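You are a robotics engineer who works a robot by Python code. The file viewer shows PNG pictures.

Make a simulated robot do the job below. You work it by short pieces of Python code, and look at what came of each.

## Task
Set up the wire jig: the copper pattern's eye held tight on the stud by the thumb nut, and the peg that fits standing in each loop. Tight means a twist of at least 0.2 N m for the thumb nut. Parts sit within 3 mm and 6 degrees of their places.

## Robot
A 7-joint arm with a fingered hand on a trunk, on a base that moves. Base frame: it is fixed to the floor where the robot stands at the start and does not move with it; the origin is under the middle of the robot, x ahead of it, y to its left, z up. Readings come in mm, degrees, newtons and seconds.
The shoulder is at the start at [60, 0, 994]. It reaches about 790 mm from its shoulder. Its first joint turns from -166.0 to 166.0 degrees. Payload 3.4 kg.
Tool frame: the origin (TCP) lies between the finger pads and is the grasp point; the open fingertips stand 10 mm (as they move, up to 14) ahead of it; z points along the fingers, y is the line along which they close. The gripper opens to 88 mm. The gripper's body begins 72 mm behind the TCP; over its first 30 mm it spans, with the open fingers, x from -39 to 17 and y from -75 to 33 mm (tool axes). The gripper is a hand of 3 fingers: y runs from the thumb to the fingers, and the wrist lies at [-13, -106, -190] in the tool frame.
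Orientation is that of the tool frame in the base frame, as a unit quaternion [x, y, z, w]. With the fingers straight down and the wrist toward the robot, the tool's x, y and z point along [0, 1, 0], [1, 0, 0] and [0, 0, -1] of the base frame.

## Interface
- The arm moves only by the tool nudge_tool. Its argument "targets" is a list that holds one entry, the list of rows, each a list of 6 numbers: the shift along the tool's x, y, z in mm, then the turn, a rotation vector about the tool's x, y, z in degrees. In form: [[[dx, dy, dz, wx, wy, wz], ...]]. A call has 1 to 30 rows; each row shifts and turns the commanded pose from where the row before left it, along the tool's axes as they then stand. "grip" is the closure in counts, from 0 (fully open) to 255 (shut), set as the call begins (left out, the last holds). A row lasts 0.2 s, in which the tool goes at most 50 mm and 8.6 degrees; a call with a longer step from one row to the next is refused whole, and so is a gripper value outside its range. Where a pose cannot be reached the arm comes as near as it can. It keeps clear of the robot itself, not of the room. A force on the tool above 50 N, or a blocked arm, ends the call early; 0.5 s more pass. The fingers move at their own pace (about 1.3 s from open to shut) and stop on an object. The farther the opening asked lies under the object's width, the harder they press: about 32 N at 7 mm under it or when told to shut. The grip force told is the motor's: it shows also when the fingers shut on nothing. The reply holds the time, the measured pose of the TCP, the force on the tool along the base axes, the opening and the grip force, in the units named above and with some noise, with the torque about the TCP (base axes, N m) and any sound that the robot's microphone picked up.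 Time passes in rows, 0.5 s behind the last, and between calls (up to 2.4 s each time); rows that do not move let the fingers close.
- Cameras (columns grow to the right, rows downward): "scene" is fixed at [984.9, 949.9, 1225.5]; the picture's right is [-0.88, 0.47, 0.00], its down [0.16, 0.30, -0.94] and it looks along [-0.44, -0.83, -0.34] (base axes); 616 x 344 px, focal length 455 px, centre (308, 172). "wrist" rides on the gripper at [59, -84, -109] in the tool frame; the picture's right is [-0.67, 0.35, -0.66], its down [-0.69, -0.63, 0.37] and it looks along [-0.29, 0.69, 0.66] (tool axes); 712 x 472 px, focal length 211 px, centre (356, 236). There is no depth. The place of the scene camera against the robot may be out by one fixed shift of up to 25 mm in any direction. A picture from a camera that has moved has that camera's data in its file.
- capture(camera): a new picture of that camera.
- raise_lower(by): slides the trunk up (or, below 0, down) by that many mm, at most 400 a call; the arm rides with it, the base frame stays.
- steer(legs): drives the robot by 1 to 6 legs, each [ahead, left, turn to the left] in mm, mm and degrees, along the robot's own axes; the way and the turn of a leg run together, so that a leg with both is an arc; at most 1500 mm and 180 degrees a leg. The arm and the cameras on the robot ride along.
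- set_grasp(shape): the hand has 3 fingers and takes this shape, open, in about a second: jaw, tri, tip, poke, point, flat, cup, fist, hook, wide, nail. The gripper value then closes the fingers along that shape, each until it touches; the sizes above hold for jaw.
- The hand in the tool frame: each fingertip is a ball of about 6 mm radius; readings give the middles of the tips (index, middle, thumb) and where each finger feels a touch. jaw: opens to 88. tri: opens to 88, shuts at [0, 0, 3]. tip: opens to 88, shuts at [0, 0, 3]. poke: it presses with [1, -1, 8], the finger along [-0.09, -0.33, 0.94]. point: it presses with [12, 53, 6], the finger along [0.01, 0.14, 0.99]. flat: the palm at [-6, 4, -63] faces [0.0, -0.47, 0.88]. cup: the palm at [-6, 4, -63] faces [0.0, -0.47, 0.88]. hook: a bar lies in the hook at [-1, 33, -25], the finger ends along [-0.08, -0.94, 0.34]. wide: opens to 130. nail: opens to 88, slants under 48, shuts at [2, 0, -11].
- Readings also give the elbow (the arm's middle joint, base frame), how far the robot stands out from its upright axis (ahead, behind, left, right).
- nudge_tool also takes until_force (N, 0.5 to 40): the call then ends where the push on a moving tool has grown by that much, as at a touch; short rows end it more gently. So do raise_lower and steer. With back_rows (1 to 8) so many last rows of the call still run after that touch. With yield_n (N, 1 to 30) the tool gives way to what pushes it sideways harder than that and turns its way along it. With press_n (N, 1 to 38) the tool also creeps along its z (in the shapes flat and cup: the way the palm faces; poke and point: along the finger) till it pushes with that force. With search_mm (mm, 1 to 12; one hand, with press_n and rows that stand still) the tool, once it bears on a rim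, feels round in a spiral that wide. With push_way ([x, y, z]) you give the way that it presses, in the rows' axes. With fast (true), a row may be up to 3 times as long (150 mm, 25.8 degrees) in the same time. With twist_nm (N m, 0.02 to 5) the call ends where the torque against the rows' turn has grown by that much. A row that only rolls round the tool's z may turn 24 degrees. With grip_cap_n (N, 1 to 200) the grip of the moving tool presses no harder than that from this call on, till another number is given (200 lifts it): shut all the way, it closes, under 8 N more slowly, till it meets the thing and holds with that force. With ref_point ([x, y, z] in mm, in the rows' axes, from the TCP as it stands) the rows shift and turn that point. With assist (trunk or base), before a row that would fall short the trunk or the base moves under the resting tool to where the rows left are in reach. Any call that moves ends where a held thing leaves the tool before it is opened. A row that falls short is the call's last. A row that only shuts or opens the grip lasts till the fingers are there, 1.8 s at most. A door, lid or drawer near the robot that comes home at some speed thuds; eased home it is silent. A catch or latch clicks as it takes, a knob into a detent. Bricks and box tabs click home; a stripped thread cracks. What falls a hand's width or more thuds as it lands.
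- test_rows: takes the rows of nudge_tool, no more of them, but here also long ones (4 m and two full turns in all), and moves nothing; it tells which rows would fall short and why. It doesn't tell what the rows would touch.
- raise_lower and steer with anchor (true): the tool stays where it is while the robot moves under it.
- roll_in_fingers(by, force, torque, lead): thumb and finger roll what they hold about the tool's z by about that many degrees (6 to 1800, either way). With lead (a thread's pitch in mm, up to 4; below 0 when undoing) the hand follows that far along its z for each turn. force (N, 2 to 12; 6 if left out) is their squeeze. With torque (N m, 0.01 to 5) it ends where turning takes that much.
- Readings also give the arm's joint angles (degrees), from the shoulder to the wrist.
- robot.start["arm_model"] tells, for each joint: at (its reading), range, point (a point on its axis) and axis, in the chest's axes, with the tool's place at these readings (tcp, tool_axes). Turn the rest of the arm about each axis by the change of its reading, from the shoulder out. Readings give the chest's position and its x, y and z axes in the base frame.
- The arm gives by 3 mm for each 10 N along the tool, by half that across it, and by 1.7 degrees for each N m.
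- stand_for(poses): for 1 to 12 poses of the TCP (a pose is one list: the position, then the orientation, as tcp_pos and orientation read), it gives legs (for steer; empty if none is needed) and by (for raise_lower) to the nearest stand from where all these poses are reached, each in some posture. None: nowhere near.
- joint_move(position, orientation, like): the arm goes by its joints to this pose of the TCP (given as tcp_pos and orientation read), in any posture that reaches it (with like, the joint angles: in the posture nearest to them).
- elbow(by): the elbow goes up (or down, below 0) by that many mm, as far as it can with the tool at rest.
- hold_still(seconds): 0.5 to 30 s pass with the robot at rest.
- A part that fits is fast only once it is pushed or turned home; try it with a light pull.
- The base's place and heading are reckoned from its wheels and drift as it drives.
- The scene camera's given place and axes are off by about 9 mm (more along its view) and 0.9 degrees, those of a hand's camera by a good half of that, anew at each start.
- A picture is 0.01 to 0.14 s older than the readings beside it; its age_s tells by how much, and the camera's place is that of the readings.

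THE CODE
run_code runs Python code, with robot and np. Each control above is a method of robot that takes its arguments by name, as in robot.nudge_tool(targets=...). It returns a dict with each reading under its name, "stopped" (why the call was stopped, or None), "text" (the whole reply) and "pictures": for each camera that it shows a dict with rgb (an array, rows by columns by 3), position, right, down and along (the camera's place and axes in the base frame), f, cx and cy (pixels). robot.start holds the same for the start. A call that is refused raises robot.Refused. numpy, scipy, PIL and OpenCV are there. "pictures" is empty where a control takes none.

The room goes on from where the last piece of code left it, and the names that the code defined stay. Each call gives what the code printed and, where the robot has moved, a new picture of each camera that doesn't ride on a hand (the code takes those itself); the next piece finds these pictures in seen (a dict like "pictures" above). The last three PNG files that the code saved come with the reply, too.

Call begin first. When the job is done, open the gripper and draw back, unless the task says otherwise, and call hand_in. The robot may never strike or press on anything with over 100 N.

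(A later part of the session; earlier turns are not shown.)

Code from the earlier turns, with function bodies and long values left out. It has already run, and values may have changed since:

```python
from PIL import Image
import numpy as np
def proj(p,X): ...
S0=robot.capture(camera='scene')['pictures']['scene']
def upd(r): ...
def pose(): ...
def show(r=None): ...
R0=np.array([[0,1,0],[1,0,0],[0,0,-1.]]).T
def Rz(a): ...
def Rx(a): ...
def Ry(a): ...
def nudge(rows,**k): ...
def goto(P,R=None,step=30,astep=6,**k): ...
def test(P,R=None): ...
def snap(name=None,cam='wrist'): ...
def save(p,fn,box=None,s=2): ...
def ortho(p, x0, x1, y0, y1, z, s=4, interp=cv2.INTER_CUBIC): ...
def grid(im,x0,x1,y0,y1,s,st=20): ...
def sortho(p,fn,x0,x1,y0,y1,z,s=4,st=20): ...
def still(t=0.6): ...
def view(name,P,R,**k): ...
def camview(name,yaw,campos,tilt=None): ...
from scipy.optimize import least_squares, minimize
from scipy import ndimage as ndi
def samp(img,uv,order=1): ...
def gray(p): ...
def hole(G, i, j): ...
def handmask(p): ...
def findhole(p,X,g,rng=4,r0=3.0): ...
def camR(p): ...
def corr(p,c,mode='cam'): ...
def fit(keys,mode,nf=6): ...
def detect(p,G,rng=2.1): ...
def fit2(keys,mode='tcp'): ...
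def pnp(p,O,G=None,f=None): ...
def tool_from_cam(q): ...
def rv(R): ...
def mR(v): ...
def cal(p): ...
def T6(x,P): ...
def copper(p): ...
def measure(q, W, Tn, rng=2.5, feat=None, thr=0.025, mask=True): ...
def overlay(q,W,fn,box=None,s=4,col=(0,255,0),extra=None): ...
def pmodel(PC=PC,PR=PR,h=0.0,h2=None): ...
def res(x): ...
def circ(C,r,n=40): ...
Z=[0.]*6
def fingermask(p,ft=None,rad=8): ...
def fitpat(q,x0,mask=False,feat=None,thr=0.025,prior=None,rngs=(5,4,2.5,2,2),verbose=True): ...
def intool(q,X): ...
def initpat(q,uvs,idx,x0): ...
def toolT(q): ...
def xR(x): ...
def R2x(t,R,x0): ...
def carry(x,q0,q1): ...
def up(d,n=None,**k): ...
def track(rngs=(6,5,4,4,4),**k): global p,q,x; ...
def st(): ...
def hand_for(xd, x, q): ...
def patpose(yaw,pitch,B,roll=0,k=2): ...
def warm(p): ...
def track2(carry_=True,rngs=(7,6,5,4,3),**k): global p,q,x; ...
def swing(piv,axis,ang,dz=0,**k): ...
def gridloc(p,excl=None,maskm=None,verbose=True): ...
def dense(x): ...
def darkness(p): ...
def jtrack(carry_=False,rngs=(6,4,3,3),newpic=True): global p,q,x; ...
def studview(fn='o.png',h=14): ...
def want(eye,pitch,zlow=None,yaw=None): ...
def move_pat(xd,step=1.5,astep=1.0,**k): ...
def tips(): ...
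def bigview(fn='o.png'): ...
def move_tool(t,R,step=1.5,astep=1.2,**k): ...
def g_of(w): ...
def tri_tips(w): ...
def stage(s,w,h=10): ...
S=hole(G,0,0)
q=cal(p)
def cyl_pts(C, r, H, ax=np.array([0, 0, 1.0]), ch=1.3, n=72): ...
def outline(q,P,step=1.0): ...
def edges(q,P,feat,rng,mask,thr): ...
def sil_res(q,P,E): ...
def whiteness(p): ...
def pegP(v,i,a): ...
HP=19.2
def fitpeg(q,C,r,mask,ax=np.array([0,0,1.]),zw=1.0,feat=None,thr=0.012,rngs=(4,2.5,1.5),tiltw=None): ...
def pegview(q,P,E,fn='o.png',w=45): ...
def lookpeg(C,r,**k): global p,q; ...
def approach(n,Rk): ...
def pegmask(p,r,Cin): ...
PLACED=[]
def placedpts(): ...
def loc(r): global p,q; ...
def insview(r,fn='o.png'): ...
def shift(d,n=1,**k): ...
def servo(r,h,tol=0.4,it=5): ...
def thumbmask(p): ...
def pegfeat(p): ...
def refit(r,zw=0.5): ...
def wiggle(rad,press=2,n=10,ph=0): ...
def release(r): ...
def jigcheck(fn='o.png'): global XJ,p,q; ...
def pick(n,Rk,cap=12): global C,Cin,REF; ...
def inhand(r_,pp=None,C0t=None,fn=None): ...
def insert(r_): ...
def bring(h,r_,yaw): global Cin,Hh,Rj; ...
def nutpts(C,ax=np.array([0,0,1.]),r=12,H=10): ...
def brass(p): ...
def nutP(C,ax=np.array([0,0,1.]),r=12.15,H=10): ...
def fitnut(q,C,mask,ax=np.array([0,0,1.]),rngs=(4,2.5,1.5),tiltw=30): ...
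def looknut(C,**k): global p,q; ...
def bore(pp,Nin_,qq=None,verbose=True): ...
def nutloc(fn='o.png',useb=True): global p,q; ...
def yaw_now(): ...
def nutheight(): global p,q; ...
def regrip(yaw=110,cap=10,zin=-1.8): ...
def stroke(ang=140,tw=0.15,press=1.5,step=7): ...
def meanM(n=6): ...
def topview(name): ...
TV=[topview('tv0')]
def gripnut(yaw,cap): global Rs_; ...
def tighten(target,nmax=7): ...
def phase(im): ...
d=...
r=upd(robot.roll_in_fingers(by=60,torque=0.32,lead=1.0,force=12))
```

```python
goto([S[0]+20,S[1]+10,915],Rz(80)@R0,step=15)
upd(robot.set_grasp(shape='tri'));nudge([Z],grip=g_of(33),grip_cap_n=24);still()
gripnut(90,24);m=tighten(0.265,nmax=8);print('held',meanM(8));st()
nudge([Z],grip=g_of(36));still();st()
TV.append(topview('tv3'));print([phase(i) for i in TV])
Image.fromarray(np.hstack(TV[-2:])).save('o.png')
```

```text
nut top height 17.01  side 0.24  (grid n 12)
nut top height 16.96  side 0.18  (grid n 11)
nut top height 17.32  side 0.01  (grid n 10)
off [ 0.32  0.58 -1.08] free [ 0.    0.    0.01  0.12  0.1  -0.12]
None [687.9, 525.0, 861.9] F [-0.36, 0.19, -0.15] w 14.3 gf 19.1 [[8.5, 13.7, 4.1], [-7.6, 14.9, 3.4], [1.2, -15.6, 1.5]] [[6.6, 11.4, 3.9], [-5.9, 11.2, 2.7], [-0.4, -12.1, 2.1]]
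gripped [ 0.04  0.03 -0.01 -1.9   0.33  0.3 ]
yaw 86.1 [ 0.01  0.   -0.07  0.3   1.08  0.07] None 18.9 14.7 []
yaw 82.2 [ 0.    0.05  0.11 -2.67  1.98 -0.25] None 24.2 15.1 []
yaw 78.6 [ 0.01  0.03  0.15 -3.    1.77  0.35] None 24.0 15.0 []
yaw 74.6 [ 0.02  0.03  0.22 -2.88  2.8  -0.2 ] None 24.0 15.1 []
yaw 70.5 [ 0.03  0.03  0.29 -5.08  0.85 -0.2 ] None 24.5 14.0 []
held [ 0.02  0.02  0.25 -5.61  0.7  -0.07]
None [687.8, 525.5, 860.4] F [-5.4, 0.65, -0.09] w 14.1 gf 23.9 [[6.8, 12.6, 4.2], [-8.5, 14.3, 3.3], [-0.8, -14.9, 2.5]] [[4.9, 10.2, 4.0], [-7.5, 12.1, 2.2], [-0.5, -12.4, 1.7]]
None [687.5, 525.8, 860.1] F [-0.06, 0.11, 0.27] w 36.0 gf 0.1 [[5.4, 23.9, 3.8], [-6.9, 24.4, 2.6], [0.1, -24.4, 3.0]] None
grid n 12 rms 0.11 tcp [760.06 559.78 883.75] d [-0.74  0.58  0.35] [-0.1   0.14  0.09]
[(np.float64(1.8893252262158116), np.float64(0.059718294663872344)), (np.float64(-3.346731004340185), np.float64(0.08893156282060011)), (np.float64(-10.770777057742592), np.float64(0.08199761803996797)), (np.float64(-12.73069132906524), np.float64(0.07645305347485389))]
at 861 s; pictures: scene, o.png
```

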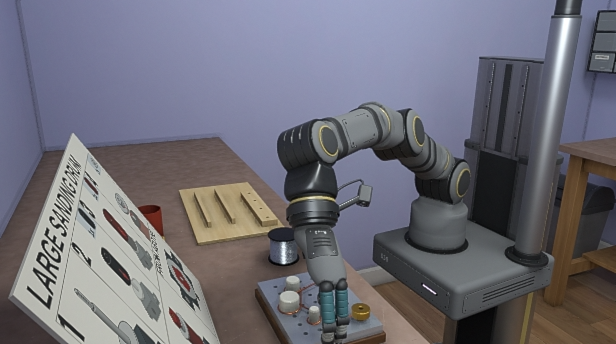

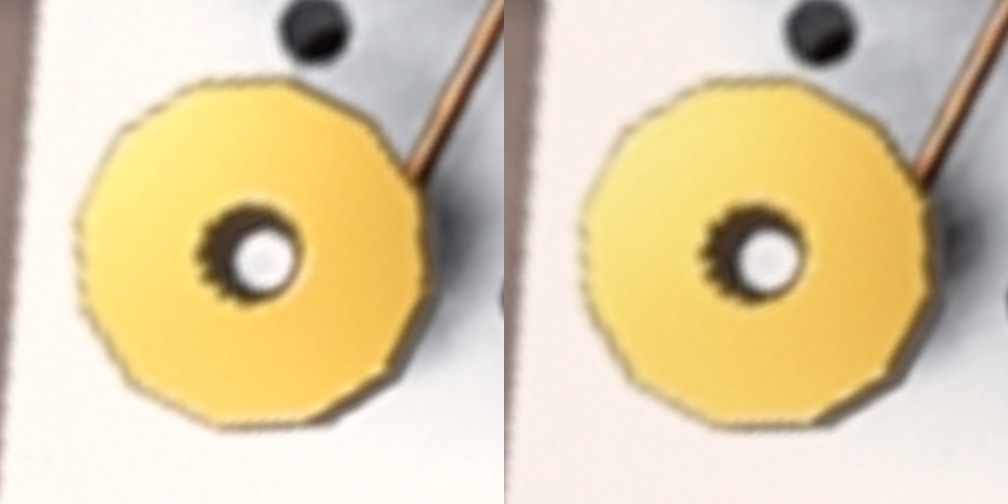

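```python
t,_=pose();goto([t[0],t[1],930],step=15)
FV=[]
for nm,P,yw in [('f1',[770,420,925],10),('f2',[760,500,925],75)]:
    goto(P,Rz(yw)@R0,step=15);still();jigcheck(nm+'.png');FV.append(q)
for c,r_ in PLACED:
    v=np.zeros(4)
    P=lambda v:cyl_pts(c+[v[0],v[1],HP+v[2]],r_+v[3],4)
    for rng in (2,1.2):
        Es=[]
        for qq in FV:
            E=edges(qq,P(v),qq['rgb'].astype(float)[...,0]/1000,rng,fingermask(qq),0.006)
            a=proj(qq,c+[0,0,HP])-proj(qq,c);a/=np.linalg.norm(a);Es.append(E[E[:,2:4]@a>-0.1])
        o=least_squares(lambda v:np.r_[np.concatenate([sil_res(qq,P(v),E) for qq,E in zip(FV,Es)]),v[3]*3,v[:2]*.3],v,loss='soft_l1',f_scale=.2);v=o.x
    print('peg r',r_,'top offset from nominal',v,[len(E) for E in Es])
```

```text
grid n 18 rms 0.09 tcp [771.8  419.94 926.94] d [-0.9  -1.36 -0.06] [ 0.2  -0.1  -0.14]
pat [689.08 525.09 847.51   0.28  -0.05  -4.96] n 83 [ 0  0  0  1 11 22 15 15 19] rms 0.35
[[-0.28 -0.58  1.88]
 [-0.26 -0.54  2.91]
 [-0.23 -0.53  2.73]
 [-0.2  -0.55  2.52]
 [-0.18 -0.59  1.3 ]]
grid n 18 rms 0.08 tcp [759.31 498.39 923.88] d [-0.89 -0.31 -0.82] [-0.06 -0.1  -0.08]
pat [688.66 525.22 847.58   0.26  -0.06  -4.76] n 108 [ 0  0  8 12 14 21 16 16 21] rms 0.44
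[[-0.7  -0.46  1.95]
 [-0.6  -0.22  3.  ]
 [-0.42 -0.15  2.84]
 [-0.26 -0.25  2.64]
 [-0.19 -0.5   1.4 ]]
peg r 7 top offset from nominal [-0.23  0.08 -1.34  0.13] [48, 72]
peg r 7 top offset from nominal [-0.93 -0.03  2.46 -1.56] [17, 10]
peg r 10.5 top offset from nominal [-0.16  0.33 -0.8  -0.18] [45, 61]
peg r 14 top offset from nominal [-0.04  0.14  1.23 -0.79] [52, 57]
at 869 s; pictures: scene, f1.png, f2.png
```

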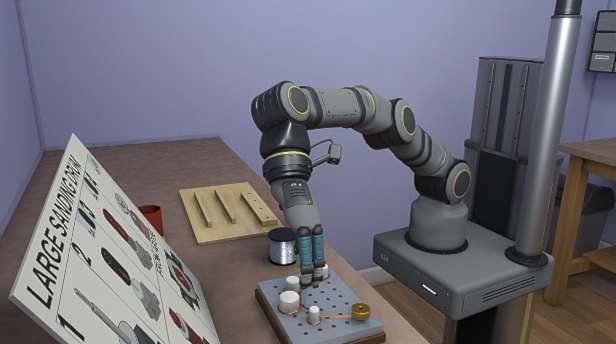

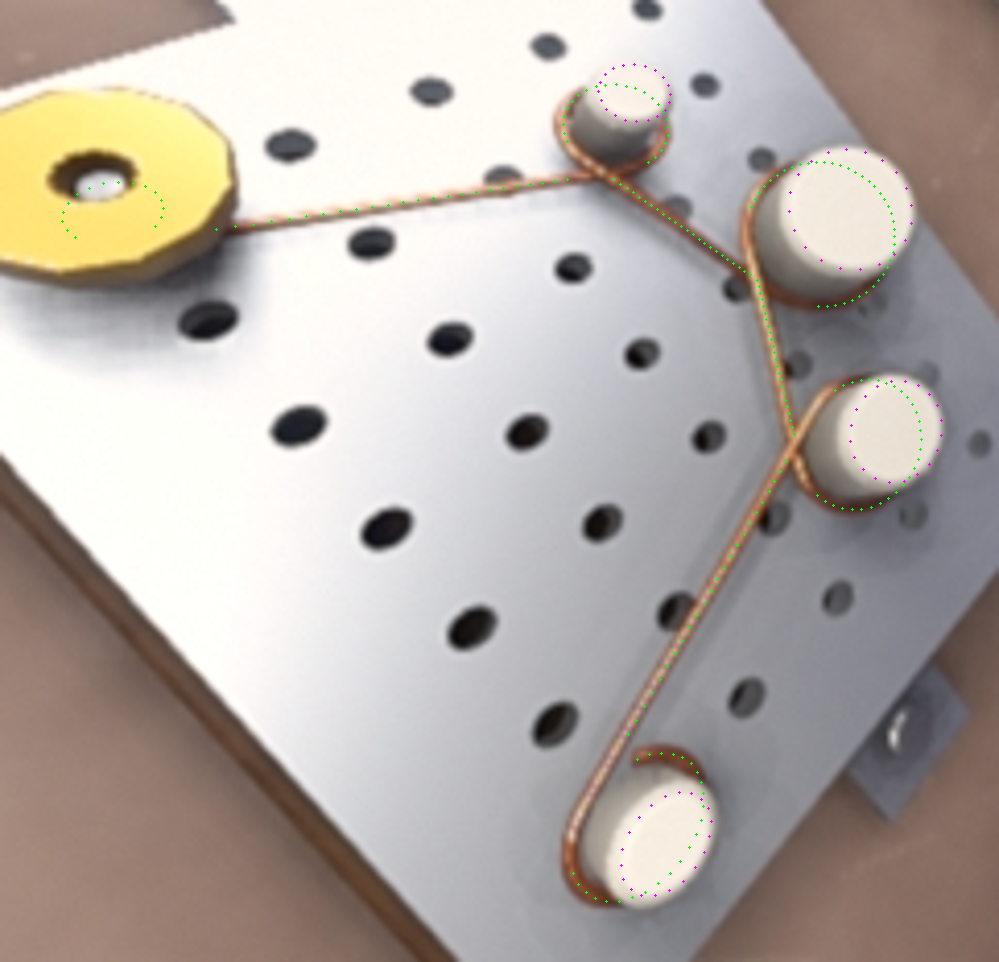

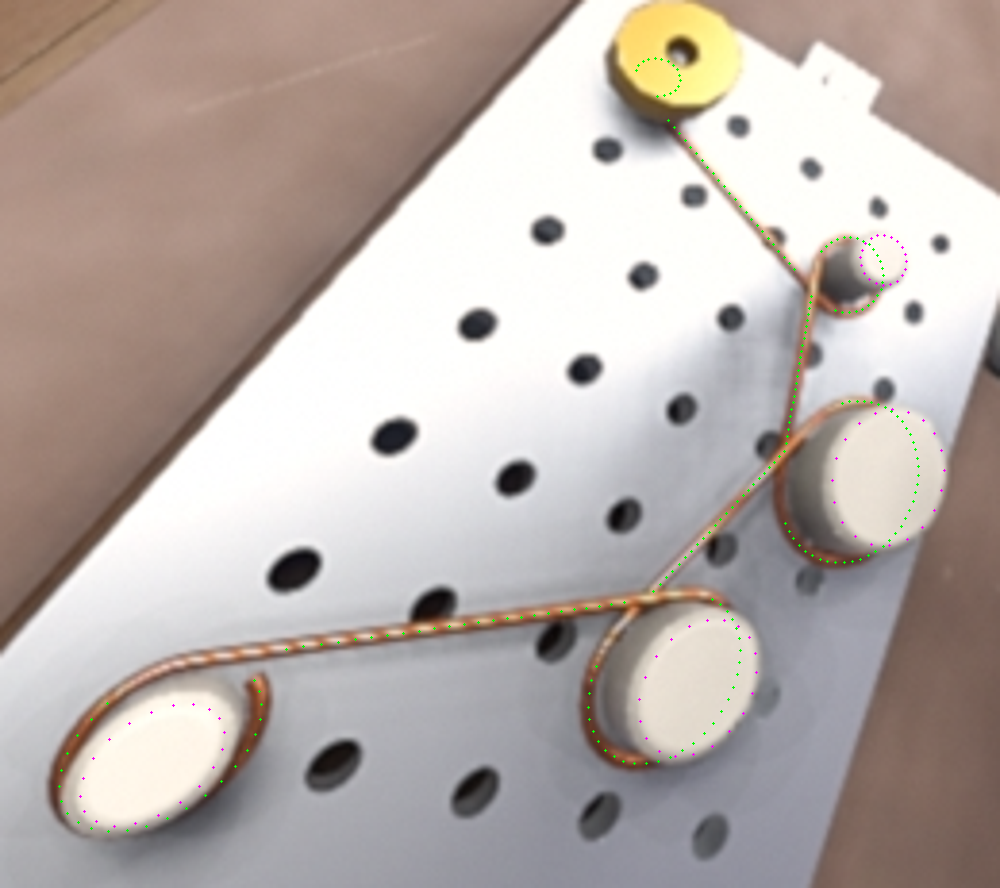

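```python
goto([740,470,1000],Rz(40)@R0);goto([590,300,1060],R0,grip=0);still(2);show()
s=snap(cam='scene')
a=np.array(Image.fromarray(S0['rgb']).crop((120,170,400,344)).resize((980,609),Image.BICUBIC));b=np.array(Image.fromarray(s['rgb']).crop((120,170,400,344)).resize((980,609),Image.BICUBIC))
Image.fromarray(np.vstack([a,b])).save('s.png');save(snap(),'w.png')
```

```text
t 874.5 stop None tcp [589.5, 297.8, 1061.2] q [0.704, 0.71, 0.002, 0.001] F [0.7, -0.2, 0.0] M [-0.04, 0.02, 0.0] w 81.3 gf 0.1 J [-5.7, -21.1, 7.1, 98.4, -5.4, 66.1, 13.2]
at 875 s; pictures: scene, s.png, w.png
```

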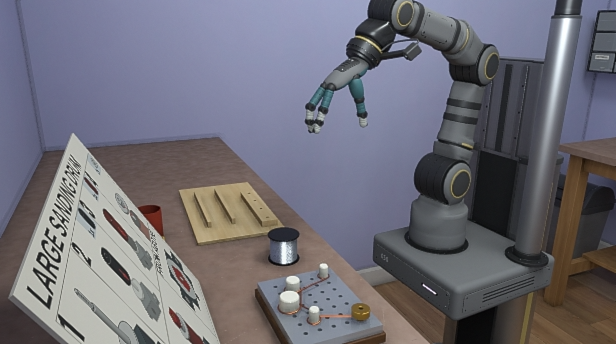

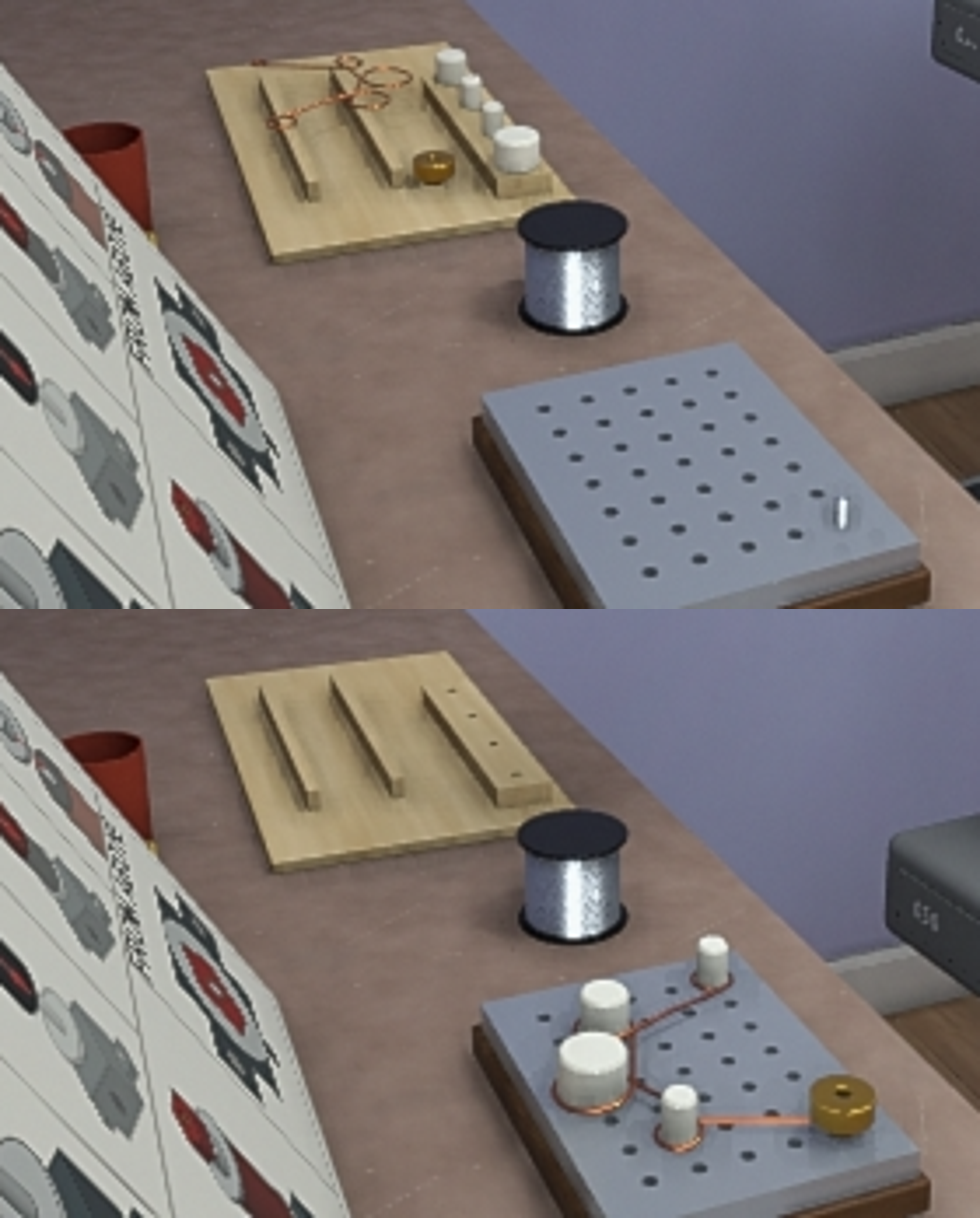

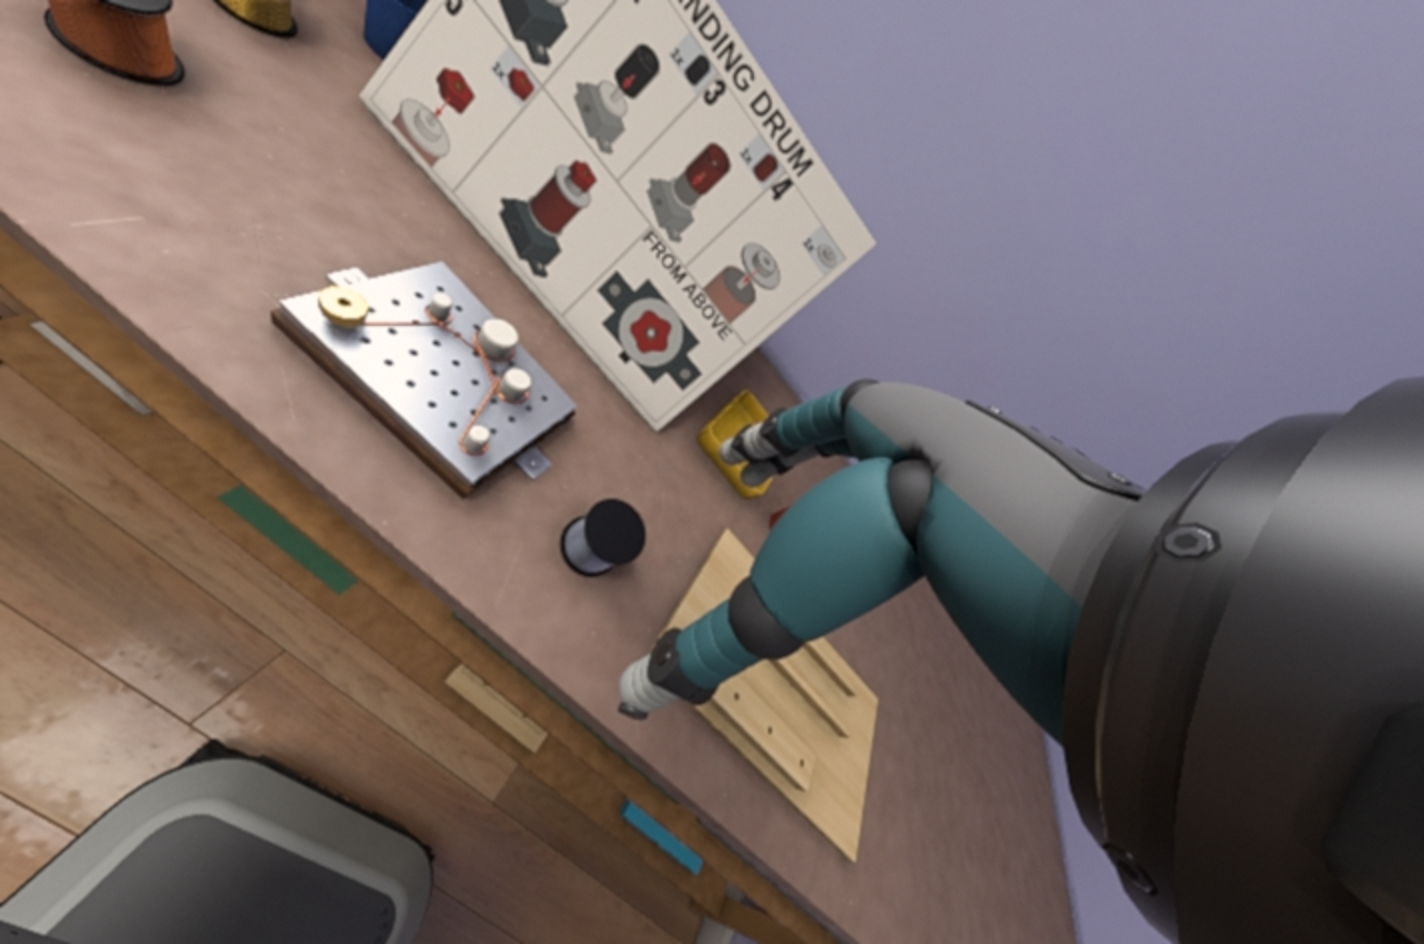

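Request:
hand_in()

```text
Handed in.
```

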